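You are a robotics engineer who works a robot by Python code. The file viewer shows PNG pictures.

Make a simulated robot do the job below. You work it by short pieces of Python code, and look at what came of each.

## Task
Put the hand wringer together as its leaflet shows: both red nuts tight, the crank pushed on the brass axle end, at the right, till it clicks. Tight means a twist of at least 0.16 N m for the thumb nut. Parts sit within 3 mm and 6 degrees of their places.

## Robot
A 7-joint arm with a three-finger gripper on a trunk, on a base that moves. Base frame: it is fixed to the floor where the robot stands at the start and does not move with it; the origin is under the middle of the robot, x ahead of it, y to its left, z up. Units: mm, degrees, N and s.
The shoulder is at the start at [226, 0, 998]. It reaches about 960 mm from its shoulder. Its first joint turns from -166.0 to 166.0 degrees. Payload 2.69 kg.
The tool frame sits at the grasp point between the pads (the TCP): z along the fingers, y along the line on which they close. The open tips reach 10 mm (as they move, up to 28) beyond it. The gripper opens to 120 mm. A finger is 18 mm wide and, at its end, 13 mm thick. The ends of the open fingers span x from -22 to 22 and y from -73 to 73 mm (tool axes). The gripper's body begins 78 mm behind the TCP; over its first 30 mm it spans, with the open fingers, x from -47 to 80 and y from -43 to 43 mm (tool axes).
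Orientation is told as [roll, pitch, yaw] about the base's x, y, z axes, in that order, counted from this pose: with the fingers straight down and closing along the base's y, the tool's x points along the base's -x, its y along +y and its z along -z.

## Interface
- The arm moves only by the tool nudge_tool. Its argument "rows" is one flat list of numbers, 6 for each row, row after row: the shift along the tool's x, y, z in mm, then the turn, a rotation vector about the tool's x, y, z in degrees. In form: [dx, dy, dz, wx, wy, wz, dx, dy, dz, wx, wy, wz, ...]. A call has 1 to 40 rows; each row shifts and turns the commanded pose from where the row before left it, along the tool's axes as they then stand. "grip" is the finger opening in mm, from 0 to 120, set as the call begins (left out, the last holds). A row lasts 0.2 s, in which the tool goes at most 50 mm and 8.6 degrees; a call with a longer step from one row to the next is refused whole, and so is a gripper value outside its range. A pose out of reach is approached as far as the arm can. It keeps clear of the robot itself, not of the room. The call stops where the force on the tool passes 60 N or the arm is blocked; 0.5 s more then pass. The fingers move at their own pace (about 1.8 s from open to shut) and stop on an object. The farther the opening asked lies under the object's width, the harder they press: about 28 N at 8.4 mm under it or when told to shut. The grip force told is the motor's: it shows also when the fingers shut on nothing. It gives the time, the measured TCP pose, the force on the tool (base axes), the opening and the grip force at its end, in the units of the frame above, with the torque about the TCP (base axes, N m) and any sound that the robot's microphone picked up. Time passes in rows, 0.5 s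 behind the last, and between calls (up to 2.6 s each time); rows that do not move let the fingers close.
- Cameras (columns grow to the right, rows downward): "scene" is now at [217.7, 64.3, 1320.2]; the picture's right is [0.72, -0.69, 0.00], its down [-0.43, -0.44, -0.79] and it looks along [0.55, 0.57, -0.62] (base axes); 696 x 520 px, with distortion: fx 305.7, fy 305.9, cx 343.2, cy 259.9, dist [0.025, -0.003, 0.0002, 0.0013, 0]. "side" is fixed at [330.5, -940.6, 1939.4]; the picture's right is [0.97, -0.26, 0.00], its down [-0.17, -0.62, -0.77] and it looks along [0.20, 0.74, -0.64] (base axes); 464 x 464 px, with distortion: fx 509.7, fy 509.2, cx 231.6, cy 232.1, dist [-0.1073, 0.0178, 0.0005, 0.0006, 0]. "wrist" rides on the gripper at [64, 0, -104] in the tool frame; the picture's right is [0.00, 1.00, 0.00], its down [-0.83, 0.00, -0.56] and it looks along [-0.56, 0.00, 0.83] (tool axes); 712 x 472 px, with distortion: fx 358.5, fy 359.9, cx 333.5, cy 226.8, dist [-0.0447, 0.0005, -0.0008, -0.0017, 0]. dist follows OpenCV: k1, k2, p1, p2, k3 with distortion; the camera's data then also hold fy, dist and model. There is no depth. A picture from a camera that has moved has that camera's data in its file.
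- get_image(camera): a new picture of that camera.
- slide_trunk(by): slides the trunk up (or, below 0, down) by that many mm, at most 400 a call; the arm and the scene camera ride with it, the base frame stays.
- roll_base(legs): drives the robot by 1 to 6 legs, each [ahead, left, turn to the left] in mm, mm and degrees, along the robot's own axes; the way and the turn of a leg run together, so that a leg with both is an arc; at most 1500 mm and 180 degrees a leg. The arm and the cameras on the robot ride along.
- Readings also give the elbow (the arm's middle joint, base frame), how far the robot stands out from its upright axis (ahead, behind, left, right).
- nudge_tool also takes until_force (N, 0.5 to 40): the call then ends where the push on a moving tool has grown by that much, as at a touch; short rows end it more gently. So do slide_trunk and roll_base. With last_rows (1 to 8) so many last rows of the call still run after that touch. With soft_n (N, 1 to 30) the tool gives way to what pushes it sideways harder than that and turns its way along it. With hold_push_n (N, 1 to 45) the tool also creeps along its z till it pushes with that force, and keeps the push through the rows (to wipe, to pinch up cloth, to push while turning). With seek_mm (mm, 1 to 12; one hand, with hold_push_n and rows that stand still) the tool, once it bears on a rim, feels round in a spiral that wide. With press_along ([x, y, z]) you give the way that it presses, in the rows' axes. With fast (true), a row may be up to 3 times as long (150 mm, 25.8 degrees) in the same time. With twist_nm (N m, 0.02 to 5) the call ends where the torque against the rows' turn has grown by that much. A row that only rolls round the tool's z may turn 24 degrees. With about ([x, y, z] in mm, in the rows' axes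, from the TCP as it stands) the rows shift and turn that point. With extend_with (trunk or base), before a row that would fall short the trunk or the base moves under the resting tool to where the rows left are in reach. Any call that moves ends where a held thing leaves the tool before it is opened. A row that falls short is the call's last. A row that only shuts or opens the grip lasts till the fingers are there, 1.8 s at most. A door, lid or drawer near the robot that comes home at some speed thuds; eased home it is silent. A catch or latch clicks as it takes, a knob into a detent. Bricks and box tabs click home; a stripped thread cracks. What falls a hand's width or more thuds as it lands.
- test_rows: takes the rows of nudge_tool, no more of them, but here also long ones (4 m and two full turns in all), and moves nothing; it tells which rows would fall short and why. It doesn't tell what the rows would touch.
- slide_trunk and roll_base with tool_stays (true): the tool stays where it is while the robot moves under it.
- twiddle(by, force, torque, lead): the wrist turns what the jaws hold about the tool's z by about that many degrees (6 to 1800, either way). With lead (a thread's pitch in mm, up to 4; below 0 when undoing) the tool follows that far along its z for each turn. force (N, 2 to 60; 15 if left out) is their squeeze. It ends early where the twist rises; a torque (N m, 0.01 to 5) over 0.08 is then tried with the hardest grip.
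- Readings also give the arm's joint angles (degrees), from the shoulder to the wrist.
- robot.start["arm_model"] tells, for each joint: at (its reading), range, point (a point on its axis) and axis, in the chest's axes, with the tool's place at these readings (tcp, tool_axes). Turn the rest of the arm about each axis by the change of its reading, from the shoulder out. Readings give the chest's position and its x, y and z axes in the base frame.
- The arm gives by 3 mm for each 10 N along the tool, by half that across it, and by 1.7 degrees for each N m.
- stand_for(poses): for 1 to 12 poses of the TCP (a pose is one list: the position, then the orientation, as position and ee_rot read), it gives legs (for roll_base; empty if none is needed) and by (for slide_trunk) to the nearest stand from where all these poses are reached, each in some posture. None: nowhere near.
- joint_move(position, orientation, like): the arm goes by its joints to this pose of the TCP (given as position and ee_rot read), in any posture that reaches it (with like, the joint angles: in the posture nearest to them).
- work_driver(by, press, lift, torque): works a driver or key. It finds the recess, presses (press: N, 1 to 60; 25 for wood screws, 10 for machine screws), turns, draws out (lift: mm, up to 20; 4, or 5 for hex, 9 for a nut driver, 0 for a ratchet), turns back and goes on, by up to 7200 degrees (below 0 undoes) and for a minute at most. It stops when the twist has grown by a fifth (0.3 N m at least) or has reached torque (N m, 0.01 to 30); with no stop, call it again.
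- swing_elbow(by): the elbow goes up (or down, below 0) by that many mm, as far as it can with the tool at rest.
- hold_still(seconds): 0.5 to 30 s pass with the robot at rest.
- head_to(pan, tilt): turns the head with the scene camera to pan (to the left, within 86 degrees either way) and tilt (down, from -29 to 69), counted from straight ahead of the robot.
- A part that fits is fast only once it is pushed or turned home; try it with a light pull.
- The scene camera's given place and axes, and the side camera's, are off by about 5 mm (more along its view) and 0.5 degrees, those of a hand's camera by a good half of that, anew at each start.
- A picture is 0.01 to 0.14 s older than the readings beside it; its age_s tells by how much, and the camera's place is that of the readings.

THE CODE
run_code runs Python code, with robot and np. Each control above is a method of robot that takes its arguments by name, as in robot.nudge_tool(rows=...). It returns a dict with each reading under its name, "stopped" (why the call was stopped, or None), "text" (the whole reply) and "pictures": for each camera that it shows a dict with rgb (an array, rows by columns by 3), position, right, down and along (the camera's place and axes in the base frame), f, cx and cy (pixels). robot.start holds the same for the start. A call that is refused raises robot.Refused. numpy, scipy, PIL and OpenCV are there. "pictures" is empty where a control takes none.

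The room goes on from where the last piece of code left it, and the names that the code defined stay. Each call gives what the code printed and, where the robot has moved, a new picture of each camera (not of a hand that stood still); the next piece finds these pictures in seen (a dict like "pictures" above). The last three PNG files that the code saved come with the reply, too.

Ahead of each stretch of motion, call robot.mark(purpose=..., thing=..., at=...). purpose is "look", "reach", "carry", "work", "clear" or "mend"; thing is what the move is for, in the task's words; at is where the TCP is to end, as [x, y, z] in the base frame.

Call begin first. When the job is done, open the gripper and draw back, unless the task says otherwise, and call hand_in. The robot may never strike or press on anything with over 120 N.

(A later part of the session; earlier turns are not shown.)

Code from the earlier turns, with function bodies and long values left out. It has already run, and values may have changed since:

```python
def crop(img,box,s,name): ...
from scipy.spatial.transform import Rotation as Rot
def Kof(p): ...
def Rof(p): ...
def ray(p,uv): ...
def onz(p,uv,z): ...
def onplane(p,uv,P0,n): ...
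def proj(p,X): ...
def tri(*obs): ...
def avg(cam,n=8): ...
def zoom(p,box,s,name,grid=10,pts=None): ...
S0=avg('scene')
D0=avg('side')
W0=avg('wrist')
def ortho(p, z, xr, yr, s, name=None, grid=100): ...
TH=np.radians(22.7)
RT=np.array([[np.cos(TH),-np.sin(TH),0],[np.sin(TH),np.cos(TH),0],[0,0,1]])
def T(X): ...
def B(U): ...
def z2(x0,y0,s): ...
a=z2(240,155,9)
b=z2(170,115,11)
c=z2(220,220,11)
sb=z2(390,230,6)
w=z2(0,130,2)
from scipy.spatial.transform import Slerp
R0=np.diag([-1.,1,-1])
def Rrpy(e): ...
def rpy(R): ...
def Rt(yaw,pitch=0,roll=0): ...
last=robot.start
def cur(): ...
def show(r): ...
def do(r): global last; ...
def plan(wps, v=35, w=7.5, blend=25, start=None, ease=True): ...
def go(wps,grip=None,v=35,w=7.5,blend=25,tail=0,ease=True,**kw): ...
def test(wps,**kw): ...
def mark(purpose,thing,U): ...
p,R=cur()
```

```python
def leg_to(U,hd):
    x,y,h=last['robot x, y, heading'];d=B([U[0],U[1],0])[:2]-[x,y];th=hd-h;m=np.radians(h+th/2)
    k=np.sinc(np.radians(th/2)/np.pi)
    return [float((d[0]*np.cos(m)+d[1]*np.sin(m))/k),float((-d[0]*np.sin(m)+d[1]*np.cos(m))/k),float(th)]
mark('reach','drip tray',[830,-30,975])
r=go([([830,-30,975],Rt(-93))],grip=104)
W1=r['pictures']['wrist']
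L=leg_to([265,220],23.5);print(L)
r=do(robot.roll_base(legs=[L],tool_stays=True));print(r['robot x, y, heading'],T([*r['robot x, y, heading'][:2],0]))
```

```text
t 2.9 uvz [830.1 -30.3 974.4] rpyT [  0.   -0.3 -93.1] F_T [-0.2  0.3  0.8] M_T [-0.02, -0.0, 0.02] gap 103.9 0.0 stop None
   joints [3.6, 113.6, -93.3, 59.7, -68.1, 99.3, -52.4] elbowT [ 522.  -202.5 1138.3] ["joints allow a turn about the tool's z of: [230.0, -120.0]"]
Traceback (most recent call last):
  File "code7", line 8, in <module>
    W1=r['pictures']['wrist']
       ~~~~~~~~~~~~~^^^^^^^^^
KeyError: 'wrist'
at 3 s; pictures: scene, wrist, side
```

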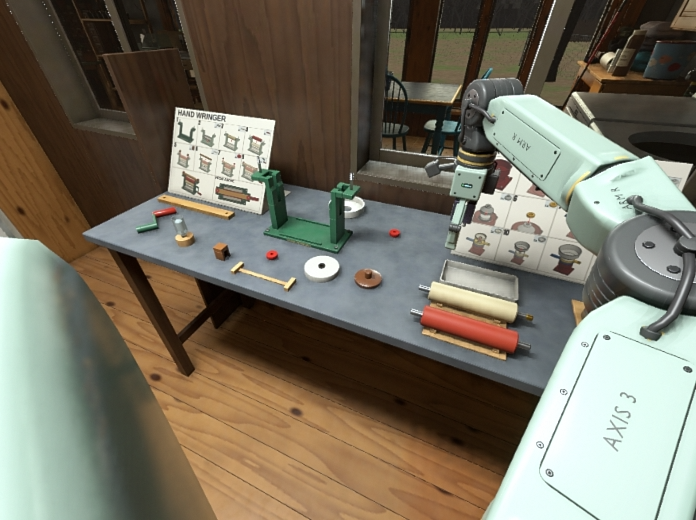

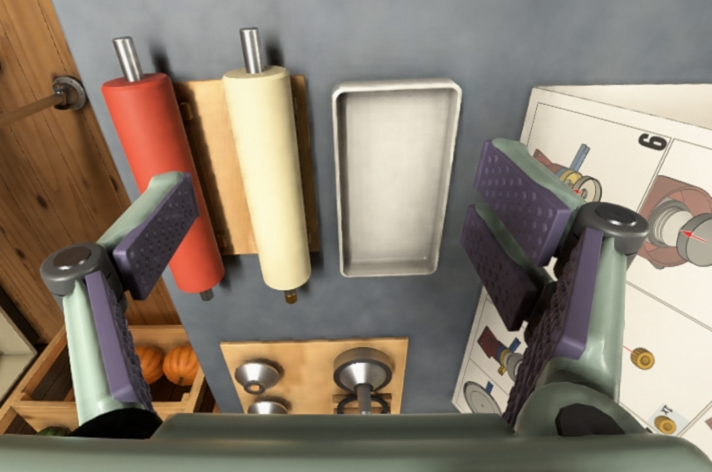

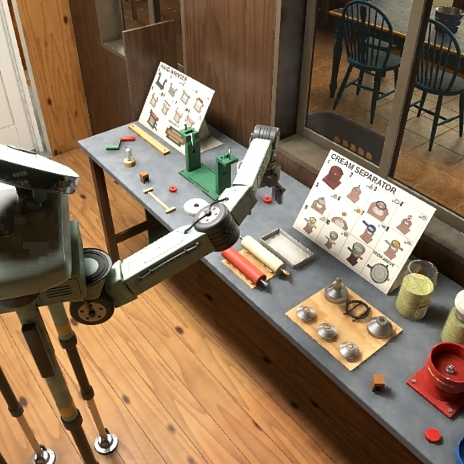

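```python
def snap(cam,n=6):
    p=avg(cam,n); p['tcp']=cur(); p['gap']=last['finger_gap']; return p
W1=snap('wrist');S1=snap('scene');D1=snap('side',10)
L=leg_to([265,220],23.5);print(L)
r=do(robot.roll_base(legs=[L],tool_stays=True));print(r['robot x, y, heading'],T([*r['robot x, y, heading'][:2],0]))
```

```text
[217.50708209266037, 271.09978198003694, 23.9]
t 10.6 uvz [829.7 -30.  974.2] rpyT [ -0.1  -0.3 -93. ] F_T [ 0.5 -0.   0.4] M_T [0.0, 0.03, 0.01] gap 103.9 0.1 stop None
   joints [97.1, 110.1, -71.3, 108.3, -64.9, 100.5, -69.0] elbowT [ 484.8 -104.6 1133.6] []
[152.3, 309.9, 23.6] [260.1 227.1   0. ]
at 11 s; pictures: scene, wrist, side
```

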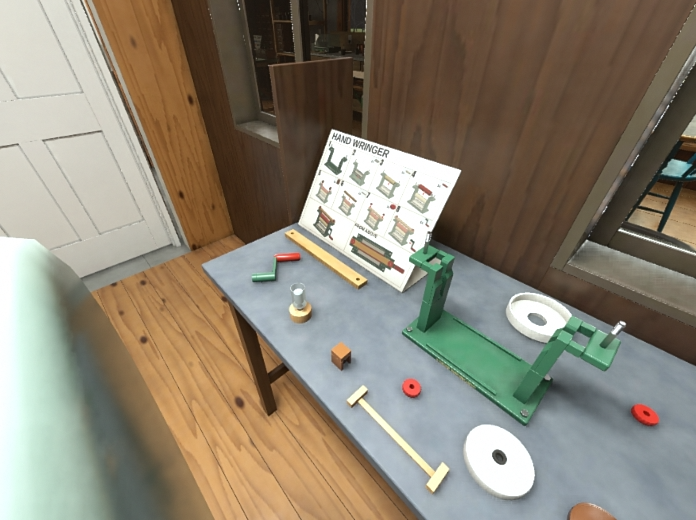

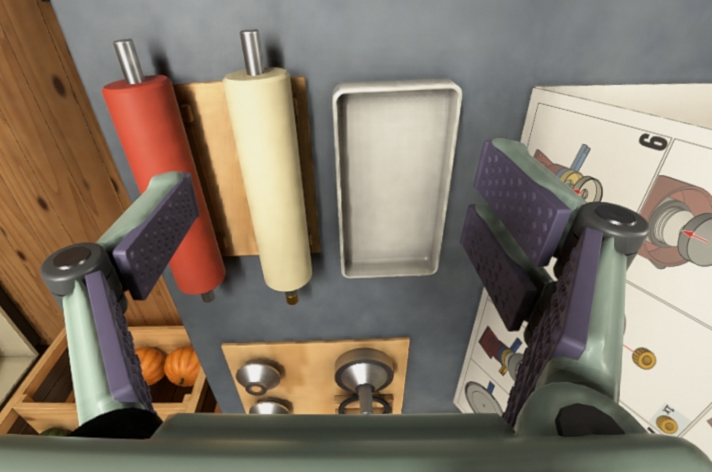

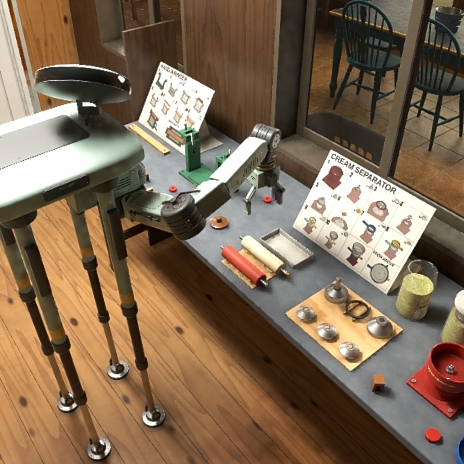

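```python
S2=snap('scene',12);W2=snap('wrist');D2=snap('side')
zoom(S2,(290,120,470,300),6,'a.png',20)
zoom(S2,(395,225,635,430),5,'b.png',20)
zoom(W2,(90,20,480,320),3,'c.png',20)
print(T(S2['position']),T(W2['position']))
```

```text
[ 478.8  294.  1318.8] [ 834.2   34.1 1077.3]
at 11 s; pictures: a.png, b.png, c.png
```

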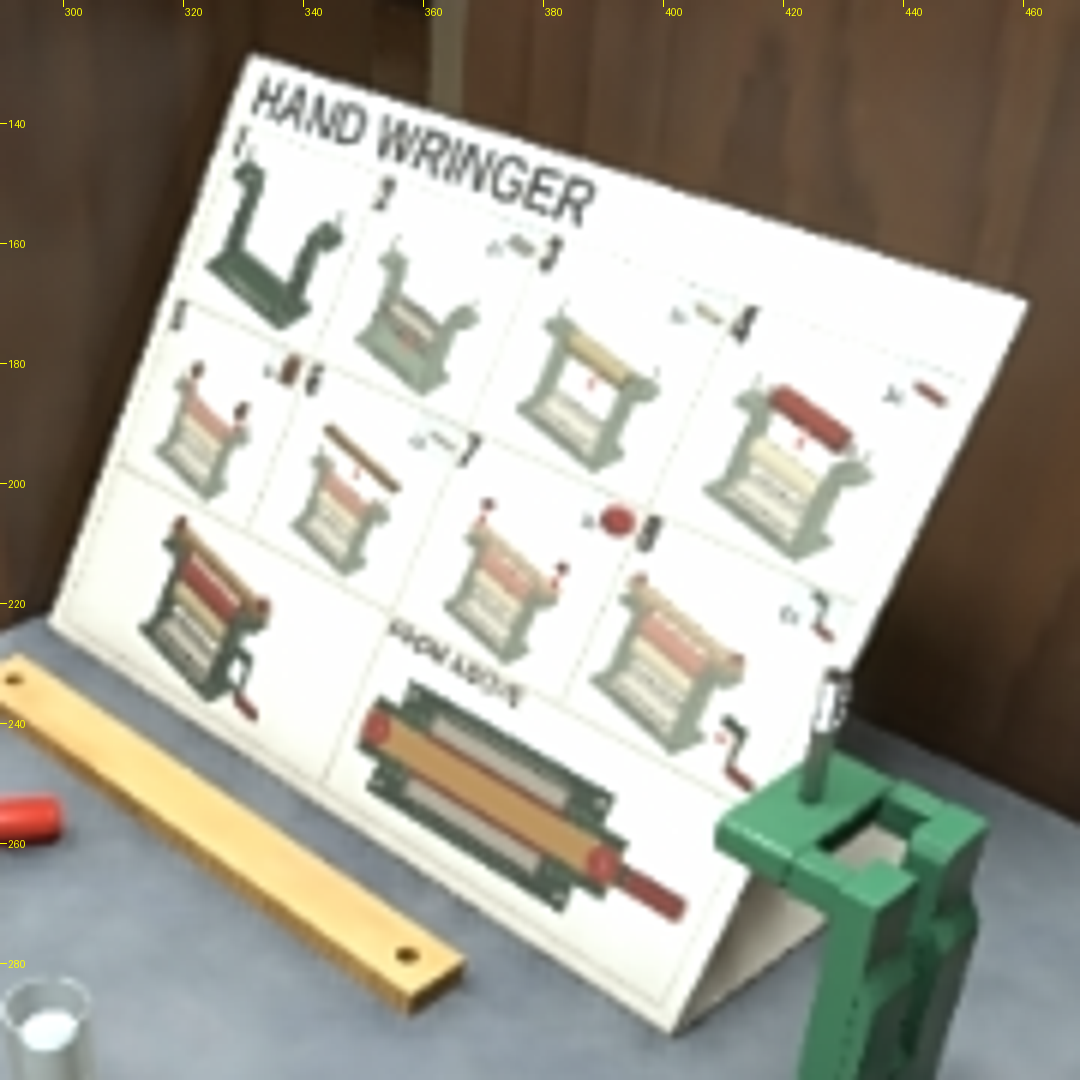

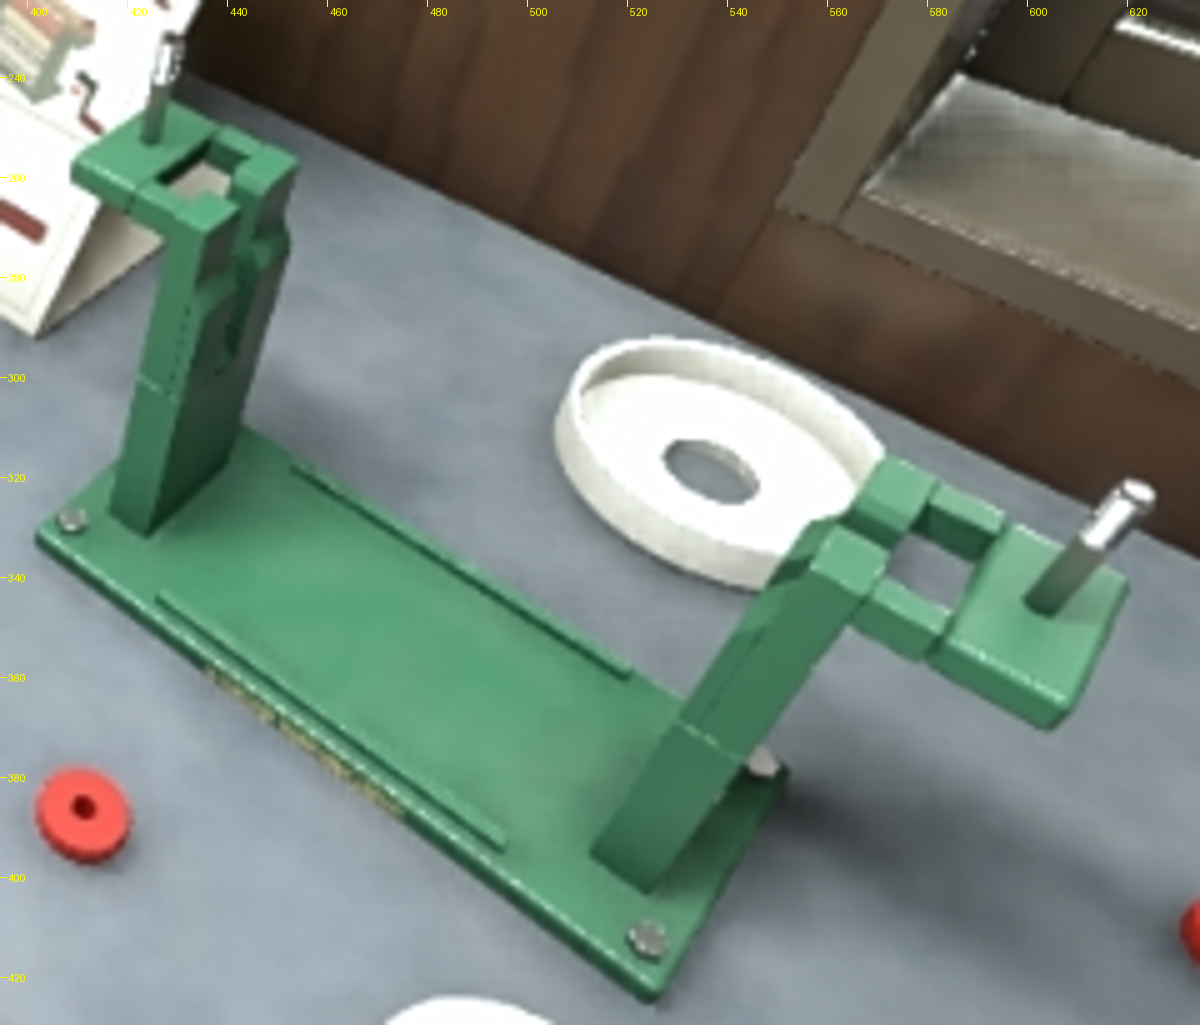

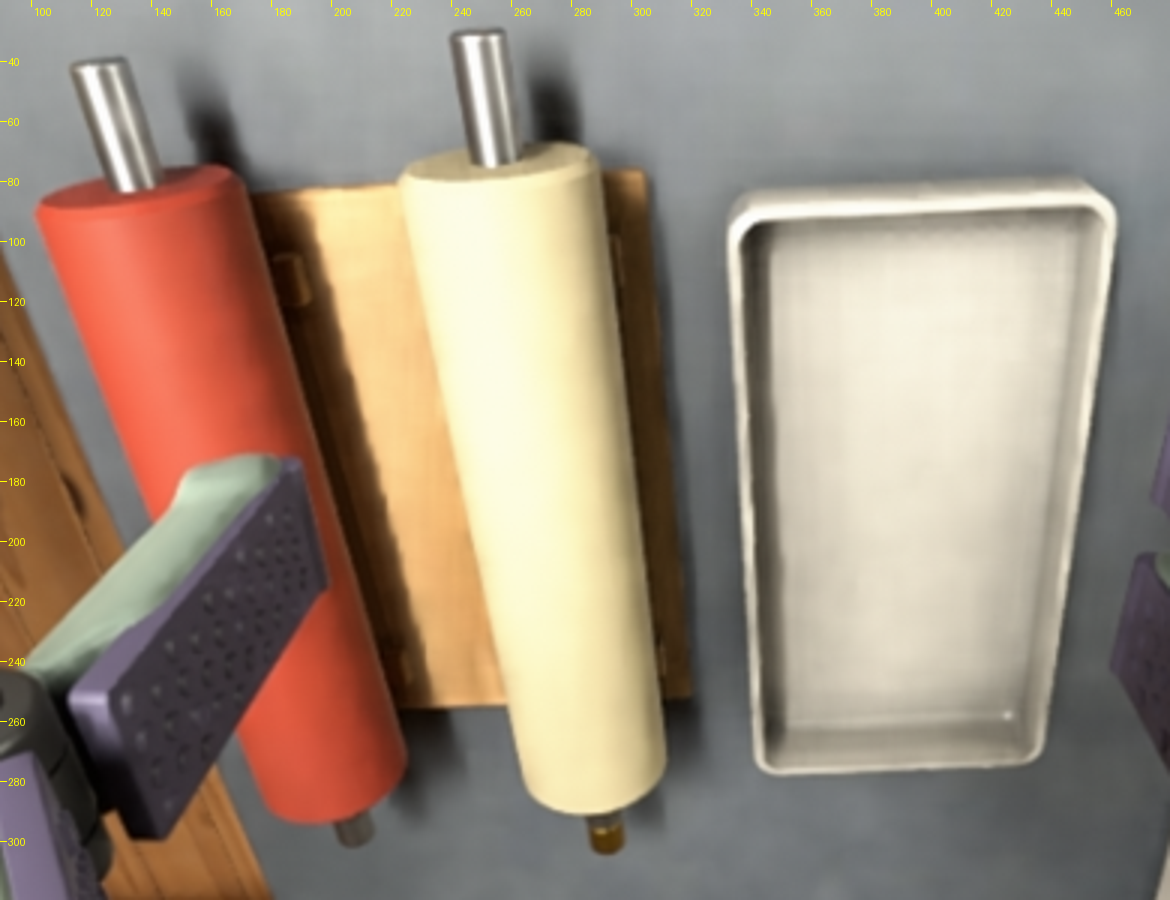

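```python
zoom(S2,(398,228,468,348),10,'a.png',10)
zoom(S2,(495,308,630,430),9,'b.png',10)
zoom(D1,(170,112,245,200),12,'c.png',10)
```

```text
at 11 s; pictures: a.png, b.png, c.png
```

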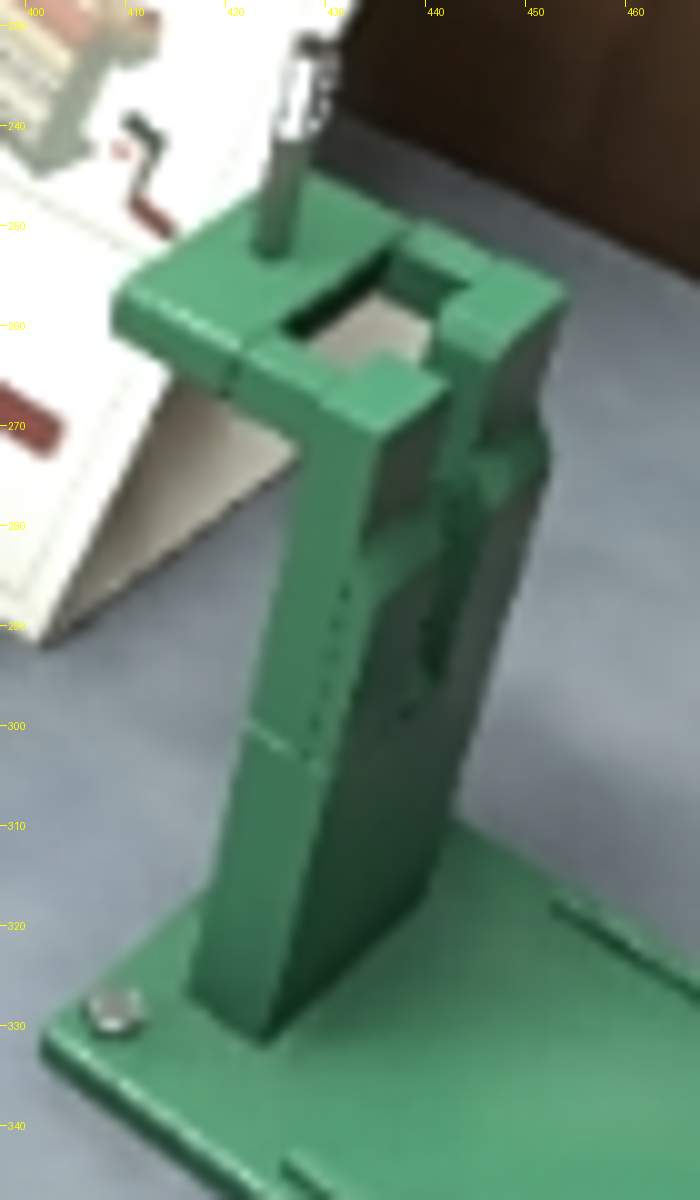

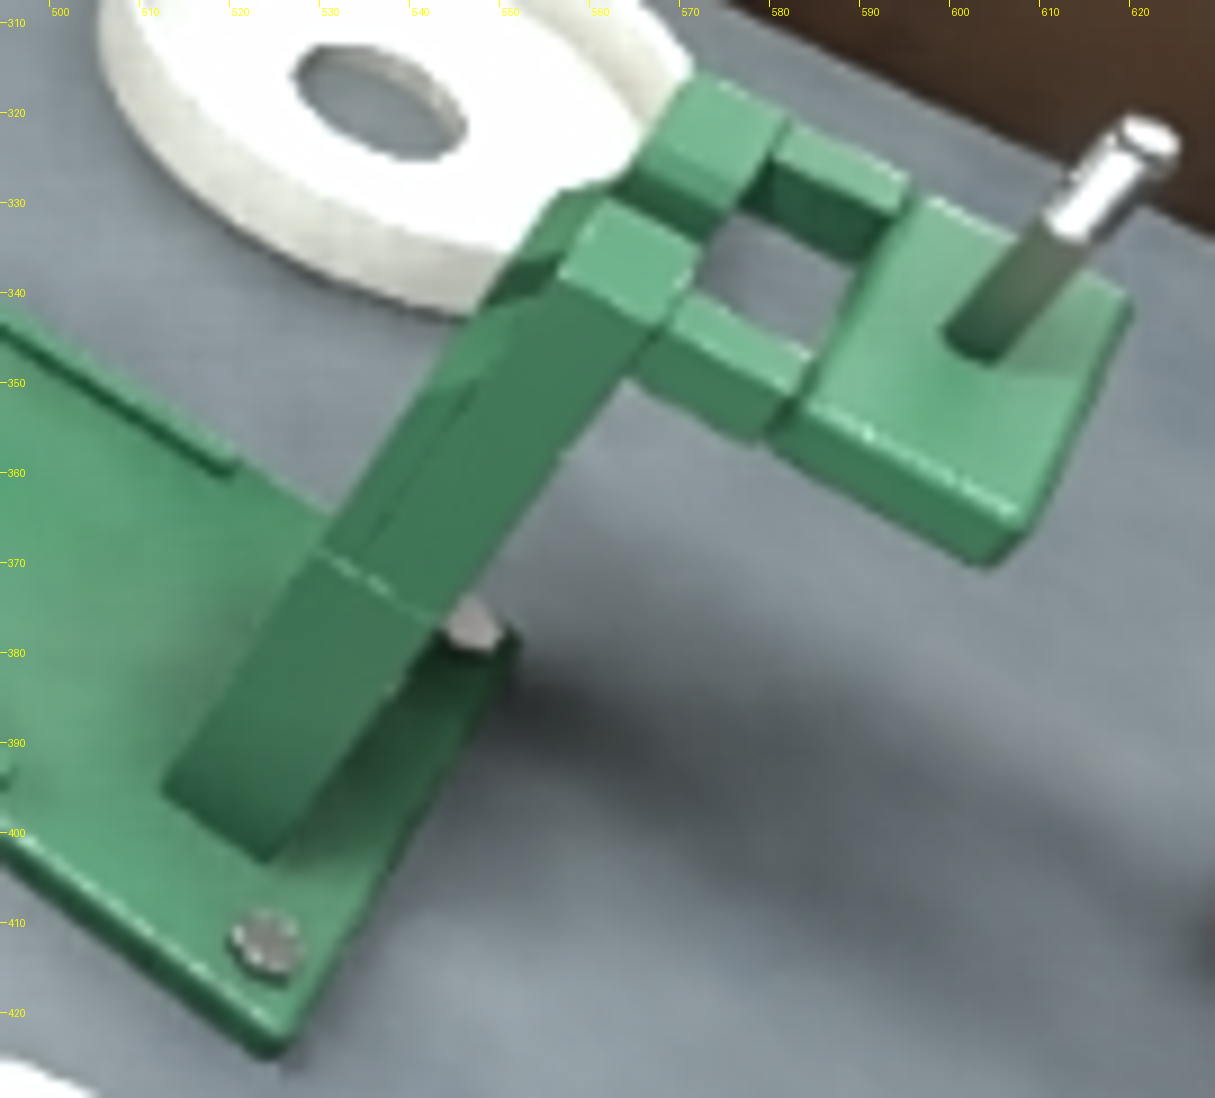

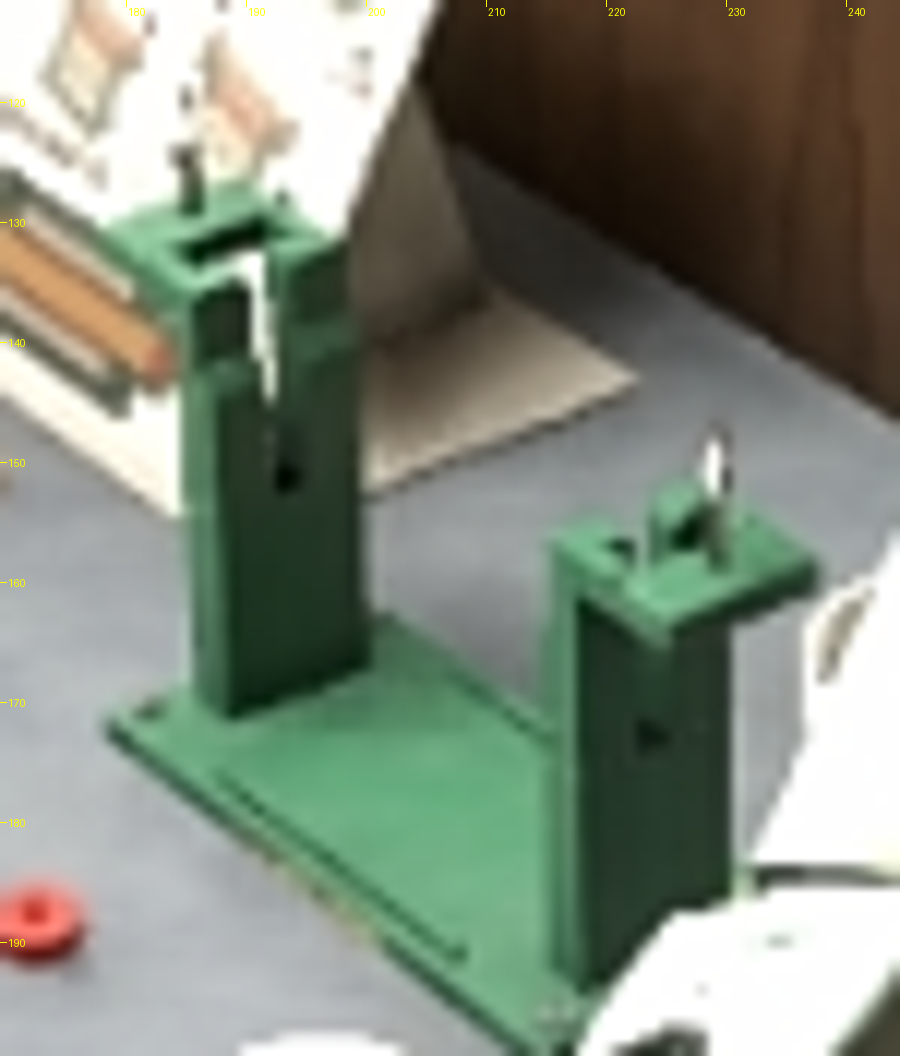

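```python
zoom(S1,(405,250,545,370),8,'a.png',10)
zoom(D2,(212,220,320,295),10,'b.png',10)
zoom(W0,(335,150,712,380),3.5,'c.png',20)
```

```text
at 11 s; pictures: a.png, b.png, c.png
```

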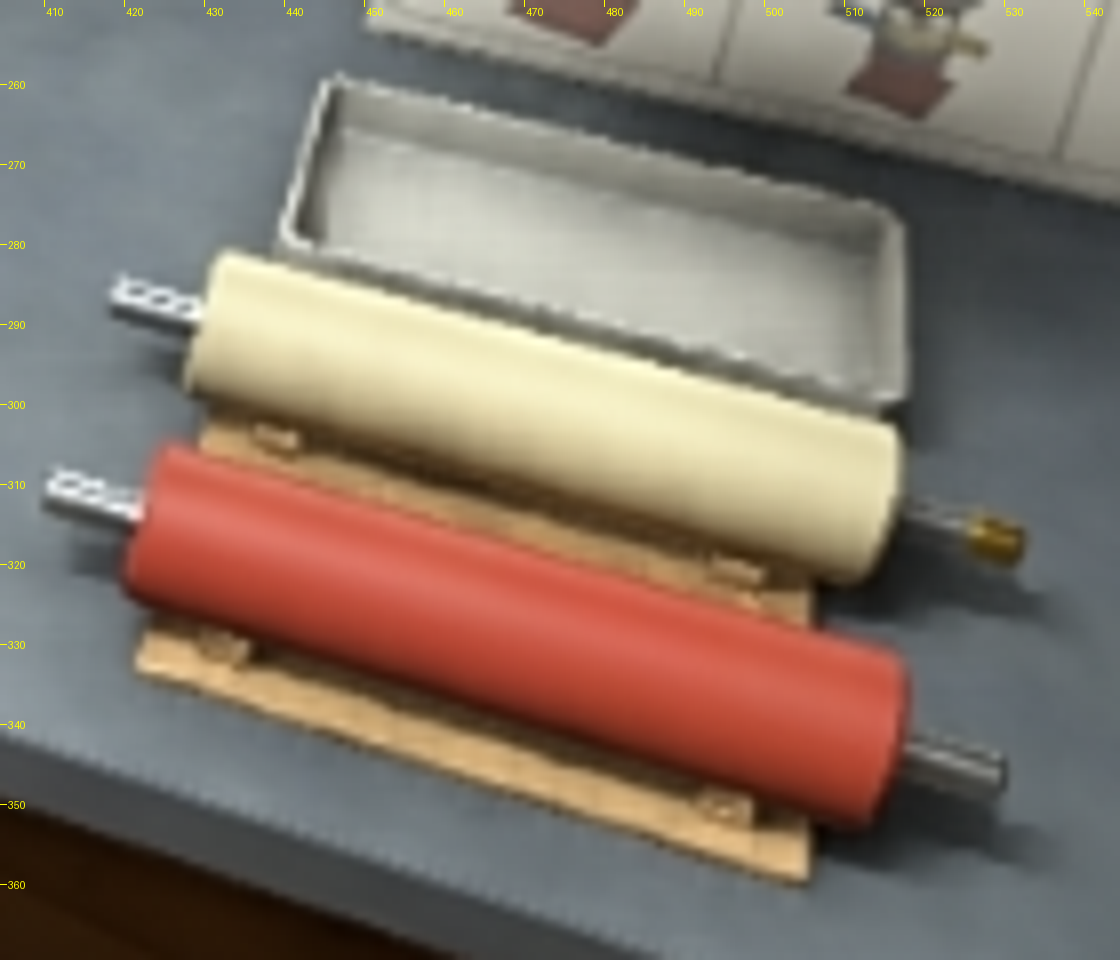

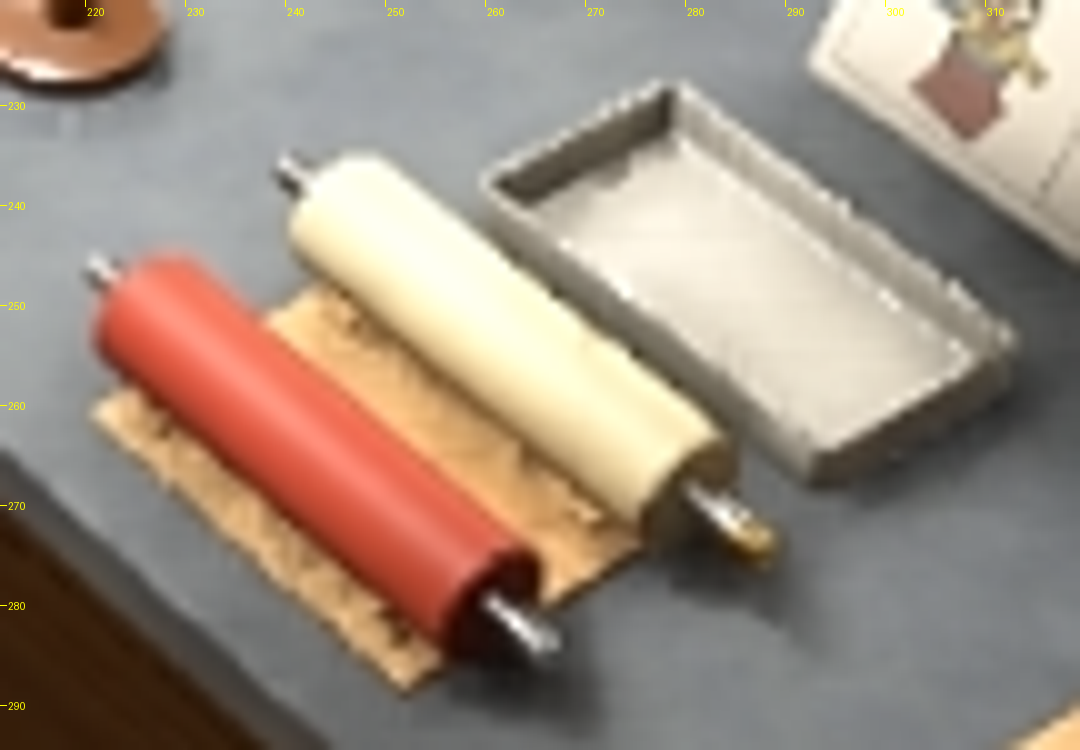

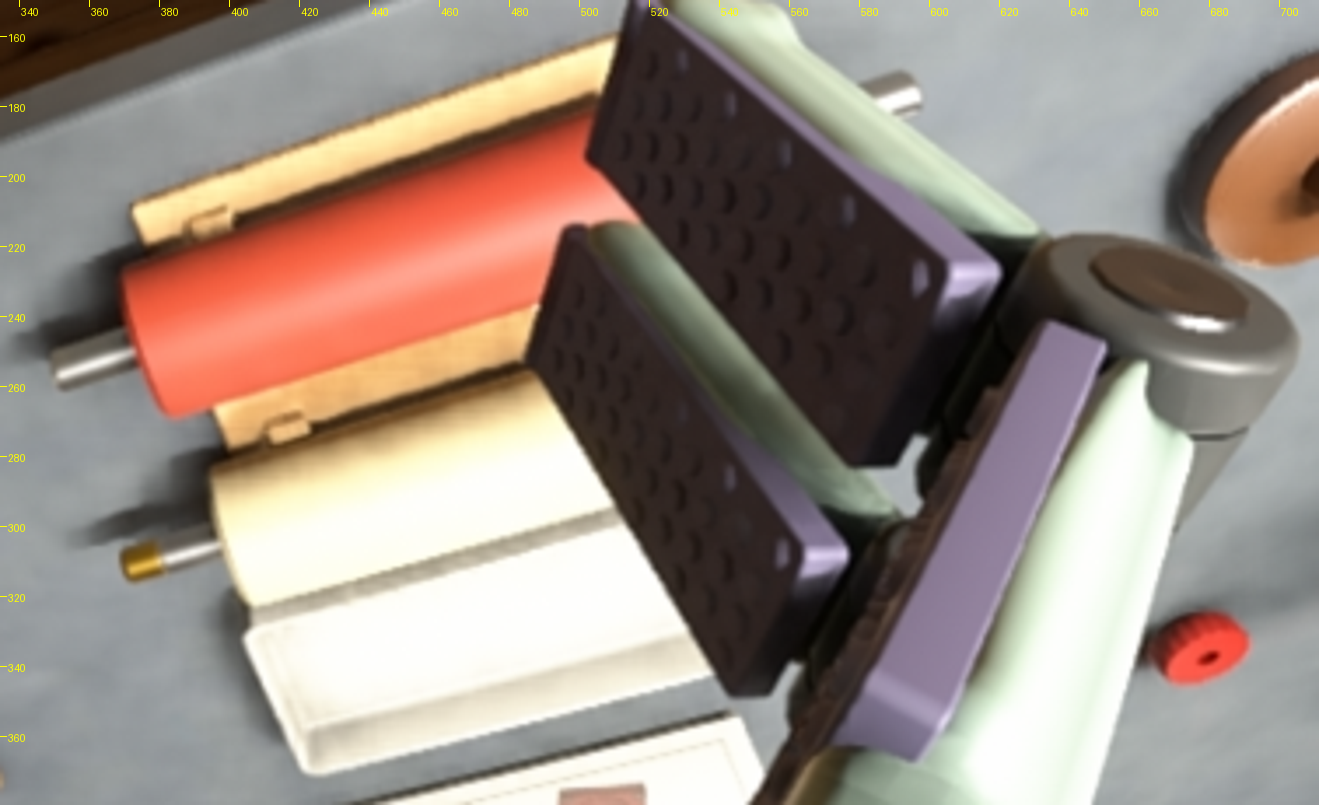

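```python
from scipy.optimize import least_squares
PAR={};SIG={};PRI={}
def par(**k):
    for n,(v,s) in k.items(): PAR[n]=float(v);PRI[n]=float(v);SIG[n]=s
for cnm,st,sr in (('S',5,.5),('D',5,.5),('W',2.7,.28)):
    for i in range(3): par(**{cnm+'t%d'%i:(0,st*(1.3 if i==2 else .8)),cnm+'r%d'%i:(0,sr*.8)})
def ctype(p): return {696:'S',464:'D',712:'W'}[p['rgb'].shape[1]]
def cal(p,q=None):
    q=q or PAR;c=ctype(p);R=Rof(p);o=dict(p)
    o['position']=p['position']+R.T@np.array([q[c+'t%d'%i] for i in range(3)])
    R=Rot.from_rotvec([q[c+'r%d'%i] for i in range(3)],degrees=True).as_matrix()@R
    o['right'],o['down'],o['along']=R; return o
def Rz(d): return Rot.from_euler('z',d,degrees=True).as_matrix()
def ev(e,q): return eval(e,{},q) if isinstance(e,str) else e
def body(nm,xyz,q=None):
    q=q or PAR; x=np.array(ev(xyz,q),float)
    if nm is None: return x
    return np.array([q[nm+'u'],q[nm+'v'],0])+Rz(q[nm+'y'])@x
OBS=[]
def ob(p,nm,xyz,uv,s=.5): OBS.append((p,nm,xyz,np.array(uv,float),s))
def pt(name,U,*obs,s=.5):
    par(**{name+k:(U[i],100) for i,k in enumerate('uvz')})
    for p,uv in obs: ob(p,None,'%su,%sv,%sz'%(name,name,name),uv,s)
def solve(verbose=1.2):
    ks=list(PAR);pics={id(o[0]):o[0] for o in OBS}
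    code=[compile(o[2],'x','eval') for o in OBS]
    def res(x):
        q=dict(zip(ks,x));out=np.zeros((len(OBS),2))
        Rb={}
        X=np.zeros((len(OBS),3))
        for i,o in enumerate(OBS):
            v=np.array(eval(code[i],{},q),float)
            if o[1] is not None:
                if o[1] not in Rb: Rb[o[1]]=Rz(q[o[1]+'y'])
                v=Rb[o[1]]@v+[q[o[1]+'u'],q[o[1]+'v'],0]
            X[i]=v
        for k,p in pics.items():
            ii=[i for i,o in enumerate(OBS) if id(o[0])==k]
            out[ii]=(proj(cal(p,q),B(X[ii]))-np.array([OBS[i][3] for i in ii]))/np.array([OBS[i][4] for i in ii])[:,None]
        return np.r_[out.ravel(),[(q[k]-PRI[k])/SIG[k] for k in ks]]
    s=least_squares(res,[PAR[k] for k in ks],loss='soft_l1',f_scale=2,x_scale='jac',max_nfev=40)
    PAR.update(zip(ks,map(float,s.x)));sd=np.sqrt(np.diag(np.linalg.inv(s.jac.T@s.jac)))
    global SD; SD=dict(zip(ks,sd))
    rr=s.fun[:2*len(OBS)].reshape(-1,2)
    print('rms',np.sqrt((rr**2).mean()).round(2))
    for o,e in zip(OBS,rr):
        if np.linalg.norm(e*o[4])>verbose: print('  off',ctype(o[0]),o[1],o[2],o[3],e*o[4])
def pp(pre=''): print(', '.join('%s %.2f(%.1f)'%(k,v,SD.get(k,0)) for k,v in PAR.items() if k.startswith(pre)))
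par(Fu=(892,50),Fv=(380,50),Fy=(1,10),z1=(828,30),z2=(987,30),z3=(1032,30),A1=(30,20),Bi=(88,20),Bt=(92,20),Bo=(106,20),Bw=(124,20),Bs=(136,20),Asl=(8,10),Aw=(18,10),As=(50,20),Bsc=(108,20),Ar=(46,10),Br=(70,20),zs=(910,30),Bf=(150,20))
a=z2(398,228,10);b=z2(495,308,9);c=z2(170,112,12);s0=z2(240,155,9);s2=z2(395,225,5)
for p,xyz,uv in [
 (S2,'-A1,Bt,z2',a(379,437)),(S2,'-A1,Bo,z2',a(321,402)),(S2,'-Asl,Bt,z2',a(449,384)),(S2,'-Asl,Bo,z2',a(388,352)),(S2,'Asl,Bt,z2',a(492,357)),(S2,'A1,Bt,z2',a(570,292)),(S2,'Asl,Bo,z2',a(436,316)),
 (S2,'-Aw,Bw,z2',a(276,330)),(S2,'0,Bs,z2',a(270,250)),(S2,'0,Bs,z3',a(318,45)),(S2,'-A1,Bi,z1',a(262,1048)),(S2,'-A1,Bo,z1',a(186,993)),(S2,'A1,Bi,z1',a(427,897)),(S2,'-As,Bsc,z1+2',a(113,1011)),(S2,'-A1,Bo,zs',a(243,722)),(S2,'-A1,Bi,zs',a(328,772)),
 (S2,'-A1,-Bt,z2',b(557,270)),(S2,'-A1,-Bo,z2',b(652,325)),(S2,'-Asl,-Bt,z2',b(607,198)),(S2,'-Asl,-Bo,z2',b(703,251)),(S2,'Asl,-Bt,z2',b(634,158)),(S2,'Asl,-Bo,z2',b(728,208)),(S2,'A1,-Bt,z2',b(697,67)),(S2,'A1,-Bo,z2',b(789,116)),
 (S2,'0,-Bs,z2',b(975,342)),(S2,'0,-Bs,z3',b(1150,135)),(S2,'-A1,-Bi,z1',b(160,790)),(S2,'-A1,-Bo,z1',b(263,864)),(S2,'-As,-Bsc,z1+2',b(268,942)),(S2,'As,-Bsc,z1+2',b(472,622)),(S2,'-A1,-Bi,zs',b(316,546)),(S2,'-A1,-Bo,zs',b(437,625)),(S2,'-Aw,-Bw,z2',b(818,358)),(S2,'Aw,-Bw,z2',b(897,212)),
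 (S2,'-A1,-Bf,z2',b(1025,525)),(S2,'A1,-Bf,z2',b(1135,298)),(S2,'-A1,Bf,z2',a(112,297)),
 (S2,'Ar,Br,z1+2',a(552,900)),(S2,'-Ar,Br,z1+2',a(285,1155)),(S2,'Ar,-Br,z1+2',b(235,462)),(S2,'-Ar,-Br,z1+2',s2(507,842)),
 (S0,'0,Bs,z2',s0(184,152)),(S0,'0,-Bs,z2',s0(1003,308)),(S0,'0,-Bs,z3',s0(1009,158)),(S0,'-A1,Bf,z2',s0(100,190)),(S0,'-A1,-Bf,z2',s0(1010,372)),(S0,'A1,-Bf,z2',s0(1088,285)),(S0,'-A1,-Bt,z2',s0(817,325)),(S0,'-A1,Bt,z2',s0(252,215)),(S0,'A1,Bt,z2',s0(362,148)),
 (S0,'-A1,Bi,z1',s0(333,668)),(S0,'A1,Bi,z1',s0(431,585)),(S0,'-A1,Bo,z1',s0(290,658)),(S0,'-A1,-Bi,z1',s0(815,790)),(S0,'-A1,-Bo,z1',s0(865,800)),(S0,'-As,Bsc,z1+2',s0(247,676)),(S0,'-As,-Bsc,z1+2',s0(866,825)),(S0,'-A1,-Bi,zs',s0(812,576)),(S0,'-Ar,-Br,z1+2',s0(737,797)),(S0,'Ar,Br,z1+2',s0(503,568)),
 (D1,'0,Bs,z2',c(192,208)),(D1,'0,-Bs,z2',c(720,565)),(D1,'0,-Bs,z3',c(717,437)),(D1,'-A1,Bi,z1',c(228,720)),(D1,'A1,Bi,z1',c(372,665)),(D1,'-A1,Bf,z2',c(100,232)),(D1,'A1,-Bf,z2',c(820,560)),(D1,'-A1,-Bf,z2',c(662,618)),(D1,'-A1,-Bt,z2',c(548,538)),(D1,'-A1,Bt,z2',c(192,305)),(D1,'-As,Bsc,z1+2',c(150,710)),(D1,'-As,-Bsc,z1+2',c(555,1012))]:
    ob(p,'F',xyz,uv)
sa=z2(405,250,8);db=z2(212,220,10);wc=z2(335,150,3.5);w2=z2(90,20,3)
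pt('nA',[746,408,828],(S0,s0(286,889)),(S2,s2(83,806)),(D1,c(35,912)))
pt('nB',[991,142,828],(W0,wc(1209,657)),(S0,(394.6,231.8)),(D1,(267.2,198.2)))
par(Tu=(857,50),Tv=(-105,50),Ty=(-3,10),Ta=(42,20),Tb=(86,20),Tz=(836,20))
# tray rim corners: where the rim's middle lines would meet
for p,xyz,uv in [(W2,'-Ta,Tb,Tz',w2(731,219)),(W2,'Ta,Tb,Tz',w2(1115,203)),(W2,'-Ta,-Tb,Tz',w2(759,773)),(W2,'Ta,-Tb,Tz',w2(1040,764)),(S1,'Ta,Tb,Tz',sa(330,74)),(S1,'-Ta,Tb,Tz',sa(281,243)),(S1,'Ta,-Tb,Tz',sa(901,215)),(S1,'-Ta,-Tb,Tz',sa(905,408)),
  (D2,'Ta,Tb,Tz',db(672,80)),(D2,'-Ta,Tb,Tz',db(480,183)),(D2,'Ta,-Tb,Tz',db(1018,338)),(D2,'-Ta,-Tb,Tz',db(812,461)),(W0,'Ta,-Tb,Tz',wc(311,776)),(W0,'-Ta,-Tb,Tz',wc(243,632))]: ob(p,'T',xyz,uv,.7)
par(Cu=(768,50),Cv=(-95,50),Cy=(0,10),Ru=(690,50),Rv=(-95,50),Ry=(0,10),Cz=(840,30),Lb=(86,20),La=(113,20),Lr=(125,20))
for p,n,xyz,uv in [(W2,'C','0,La,Cz',w2(478,35)),(W2,'C','0,Lb,Cz',w2(496,160)),(W2,'C','0,-Lr,Cz',w2(607,840)),(W2,'R','0,La,Cz',w2(99,65)),(W2,'R','0,Lb,Cz',w2(136,185)),(W2,'R','0,-La,Cz',w2(354,832)),
  (S1,'C','0,La,Cz',sa(115,293)),(S1,'C','0,-Lr,Cz',sa(1018,545)),(S1,'R','0,La,Cz',sa(48,487)),(S1,'R','0,-La,Cz',sa(1000,777)),(S1,'R','0,-Lb,Cz',sa(892,745)),
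  (W0,'C','0,-Lr,Cz',wc(124,565)),(W0,'R','0,-La,Cz',wc(56,372)),(W0,'R','0,La,Cz',wc(915,90)),
  (D2,'C','0,-Lr,Cz',db(765,548)),(D2,'R','0,-La,Cz',db(547,642)),(D2,'R','0,-Lb,Cz',db(487,598)),(D2,'C','0,-Lb,Cz',db(688,488)),(D2,'C','0,La,Cz',db(288,168)),(D2,'R','0,La,Cz',db(96,268))]: ob(p,n,xyz,uv,.6)
pt('bFR',[661,-172,818],(W0,wc(132,207)),(S1,sa(808,876)),(D2,db(405,690)))
solve();pp()
```

```text
rms 0.81
  off S F Asl,-Bt,z2 [564.9 325.1] [ 0.9 -1.3]
  off S F Asl,-Bo,z2 [575.4 330.6] [ 0.9 -1.5]
  off D T -Ta,-Tb,Tz [292.7 265.6] [ 1.2 -1.1]
  off W C 0,-Lr,Cz [291.8 299.5] [-0.1  1.5]
St0 6.44(1.9), Sr0 0.22(0.1), St1 1.05(2.4), Sr1 -0.02(0.1), St2 -1.06(2.0), Sr2 0.19(0.1), Dt0 4.69(4.0), Dr0 0.15(0.1), Dt1 1.92(3.6), Dr1 -0.26(0.1), Dt2 -8.27(5.0), Dr2 0.12(0.2), Wt0 1.04(1.1), Wr0 0.07(0.1), Wt1 -0.10(1.6), Wr1 0.20(0.1), Wt2 -2.10(2.3), Wr2 0.23(0.1), Fu 907.36(2.2), Fv 382.36(0.7), Fy 0.30(0.1), z1 814.45(3.0), z2 974.00(2.8), z3 1021.00(2.8), A1 29.91(0.3), Bi 89.61(0.4), Bt 95.40(0.3), Bo 108.40(0.3), Bw 126.04(0.5), Bs 140.26(0.4), Asl 6.72(0.6), Aw 18.98(0.8), As 46.15(0.6), Bsc 114.98(0.5), Ar 48.52(0.6), Br 69.88(0.5), zs 894.06(3.0), Bf 153.67(0.5), nAu 765.37(2.4), nAv 417.98(1.3), nAz 813.29(3.6), nBu 1008.57(3.8), nBv 138.40(2.2), nBz 812.01(3.8), Tu 874.52(0.7), Tv -110.71(0.8), Ty 0.22(0.2), Ta 44.25(0.3), Tb 84.63(0.4), Tz 823.62(2.7), Cu 779.67(0.6), Cv -98.54(0.9), Cy 0.07(0.2), Ru 697.63(0.7), Rv -98.86(0.8), Ry 0.11(0.2), Cz 829.04(2.6), Lb 88.82(0.5), La 113.48(0.5), Lr 121.25(0.8), bFRu 671.73(1.6), bFRv -179.00(0.8), bFRz 803.10(3.4)
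at 11 s; pictures: none, as the robot has not moved
```

```python
def tipz(p,uv,sgn):
    P0,R=p['tcp'];X=onplane(cal(p),uv,P0+R[:,1]*sgn*p['gap']/2,R[:,1]);return R.T@(X-P0)
W0['tcp']=(np.array(robot.start['position']),Rrpy(robot.start['ee_rot']));W0['gap']=120
print(tipz(W0,(161,182),-1),tipz(W0,(173,224),-1),tipz(W0,(516,148),1),tipz(W0,(502,195),1),tipz(W0,(485,252),1))
print(tipz(W2,w2(302,460),-1),tipz(W2,w2(328,587),-1),tipz(W2,(485,141),1),tipz(W2,(474,182),1),tipz(W2,(460,239),1))
P0,R=S1['tcp']
pts=[P0+R@np.array(x) for x in [(0,0,0),(80,0,-78),(80,0,-108),(-47,0,-78),(-47,0,-108),(0,0,-235),(64,0,-104),(0,-52,15),(13,52,15)]]
zoom(S1,(410,70,540,260),6,'a.png',10,proj(cal(S1),pts))
```

```text
[  6.5 -60.    7.6] [-11.1 -60.    7.5] [21.2 60.   4.9] [ 3.8 60.   5. ] [-21.3  60.    4.9]
[  7.5 -52.   16.1] [-10.3 -51.9  14.9] [23.1 51.9  9. ] [ 7.5 52.   9.9] [-17.7  51.9  10.1]
at 11 s; pictures: a.png
```

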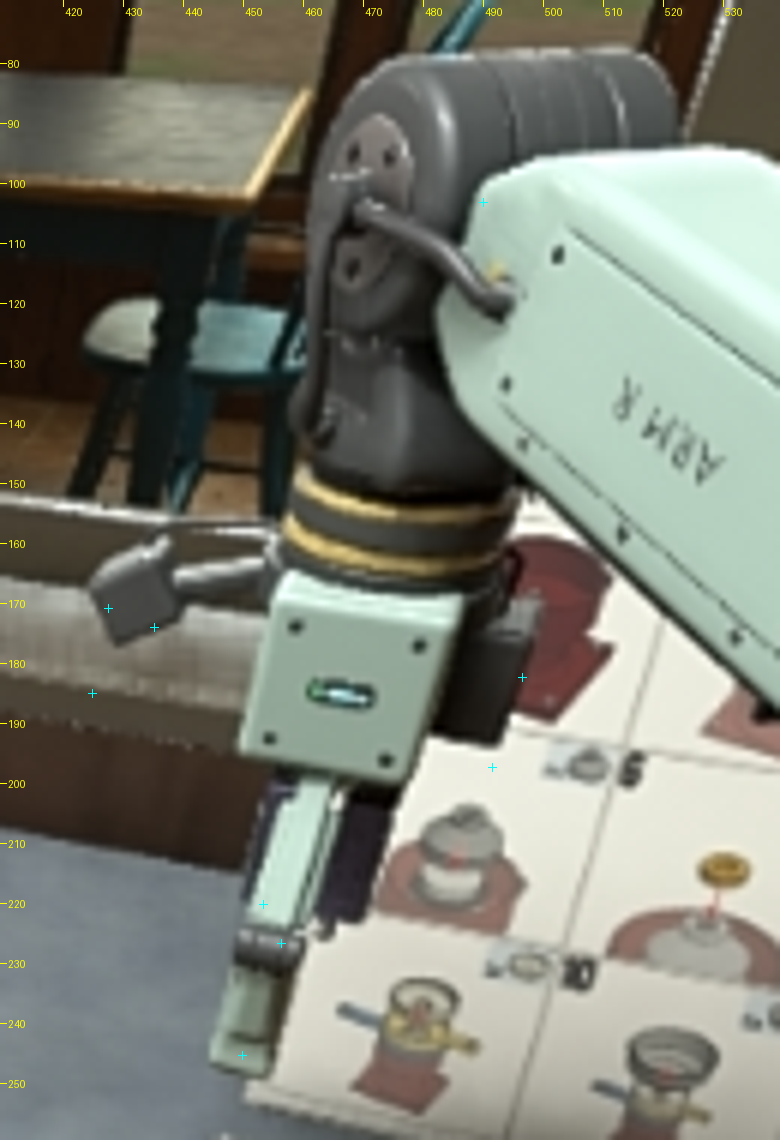

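```python
def tipZ(g): return -39+np.sqrt(67**2-(g/2-14)**2)
def obtool(p,xyz,uv,s=.7):
    P0,R=p['tcp'];U=T(P0);M=RT.T@R;x,y,z=xyz
    ob(p,None,','.join('%.3f+%.6f*(%s)+%.6f*(%s)+%.6f*(%s)'%(U[i],M[i,0],x,M[i,1],y,M[i,2],z) for i in range(3)),uv,s)
par(tp0=(8,3),tp1=(14,3),tg=(0,1))
for p,g,t,L in [(W0,60,'tp0',[(9,-1,(161,182)),(-9,-1,(173,224)),(22,1,(516,148)),(4,1,(502,195)),(-22,1,(485,252))]),(W2,52,'tp1',[(9,-1,w2(302,460)),(-9,-1,w2(328,587)),(22,1,(485,141)),(4,1,(474,182)),(-22,1,(460,239))])]:
    for x,sg,uv in L: obtool(p,(x,'%d*(%g+tg)'%(sg,g),t),uv,3)
solve(6);pp('W');pp('T');pp('t');pp('F')
mark('reach','drip tray',[PAR['Tu'],PAR['Tv']-15,829])
go([([PAR['Tu'],PAR['Tv']-15,905],Rt(-89.8)),([PAR['Tu'],PAR['Tv']-15,868],None)])
W3=snap('wrist')
zoom(W3,(100,0,600,400),2.5,'a.png',20,proj(cal(W3),B([body('T',x) for x in ['Ta,-Tb,Tz','-Ta,-Tb,Tz','Ta,0,Tz','-Ta,0,Tz','Ta,40,Tz','-Ta,40,Tz']]+[body('C','0,-Lr,Cz')])))
```

```text
rms 0.81
Wt0 -0.20(0.5), Wr0 0.08(0.1), Wt1 -0.79(1.0), Wr1 0.05(0.1), Wt2 -2.39(1.8), Wr2 0.24(0.1)
Tu 874.17(0.5), Tv -110.24(0.6), Ty 0.31(0.2), Ta 44.33(0.3), Tb 84.82(0.3), Tz 823.19(2.0)
tp0 6.59(1.8), tp1 14.66(1.9), tg 0.37(0.7)
Fu 905.91(1.8), Fv 382.27(0.7), Fy 0.29(0.1)
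t 12.3 uvz [ 873.1 -124.4  866.8] rpyT [ -0.2  -0.1 -90.1] F_T [-0.1  0.   0.2] M_T [-0.05, 0.0, 0.01] gap 103.9 0.0 stop None
   joints [92.4, 100.6, -84.1, 95.7, -78.8, 94.9, -84.7] elbowT [ 515.2 -124.7 1067.9] ["joints allow a turn about the tool's z of: [160.0, -80.0]"]
at 12 s; pictures: scene, wrist, side, a.png
```

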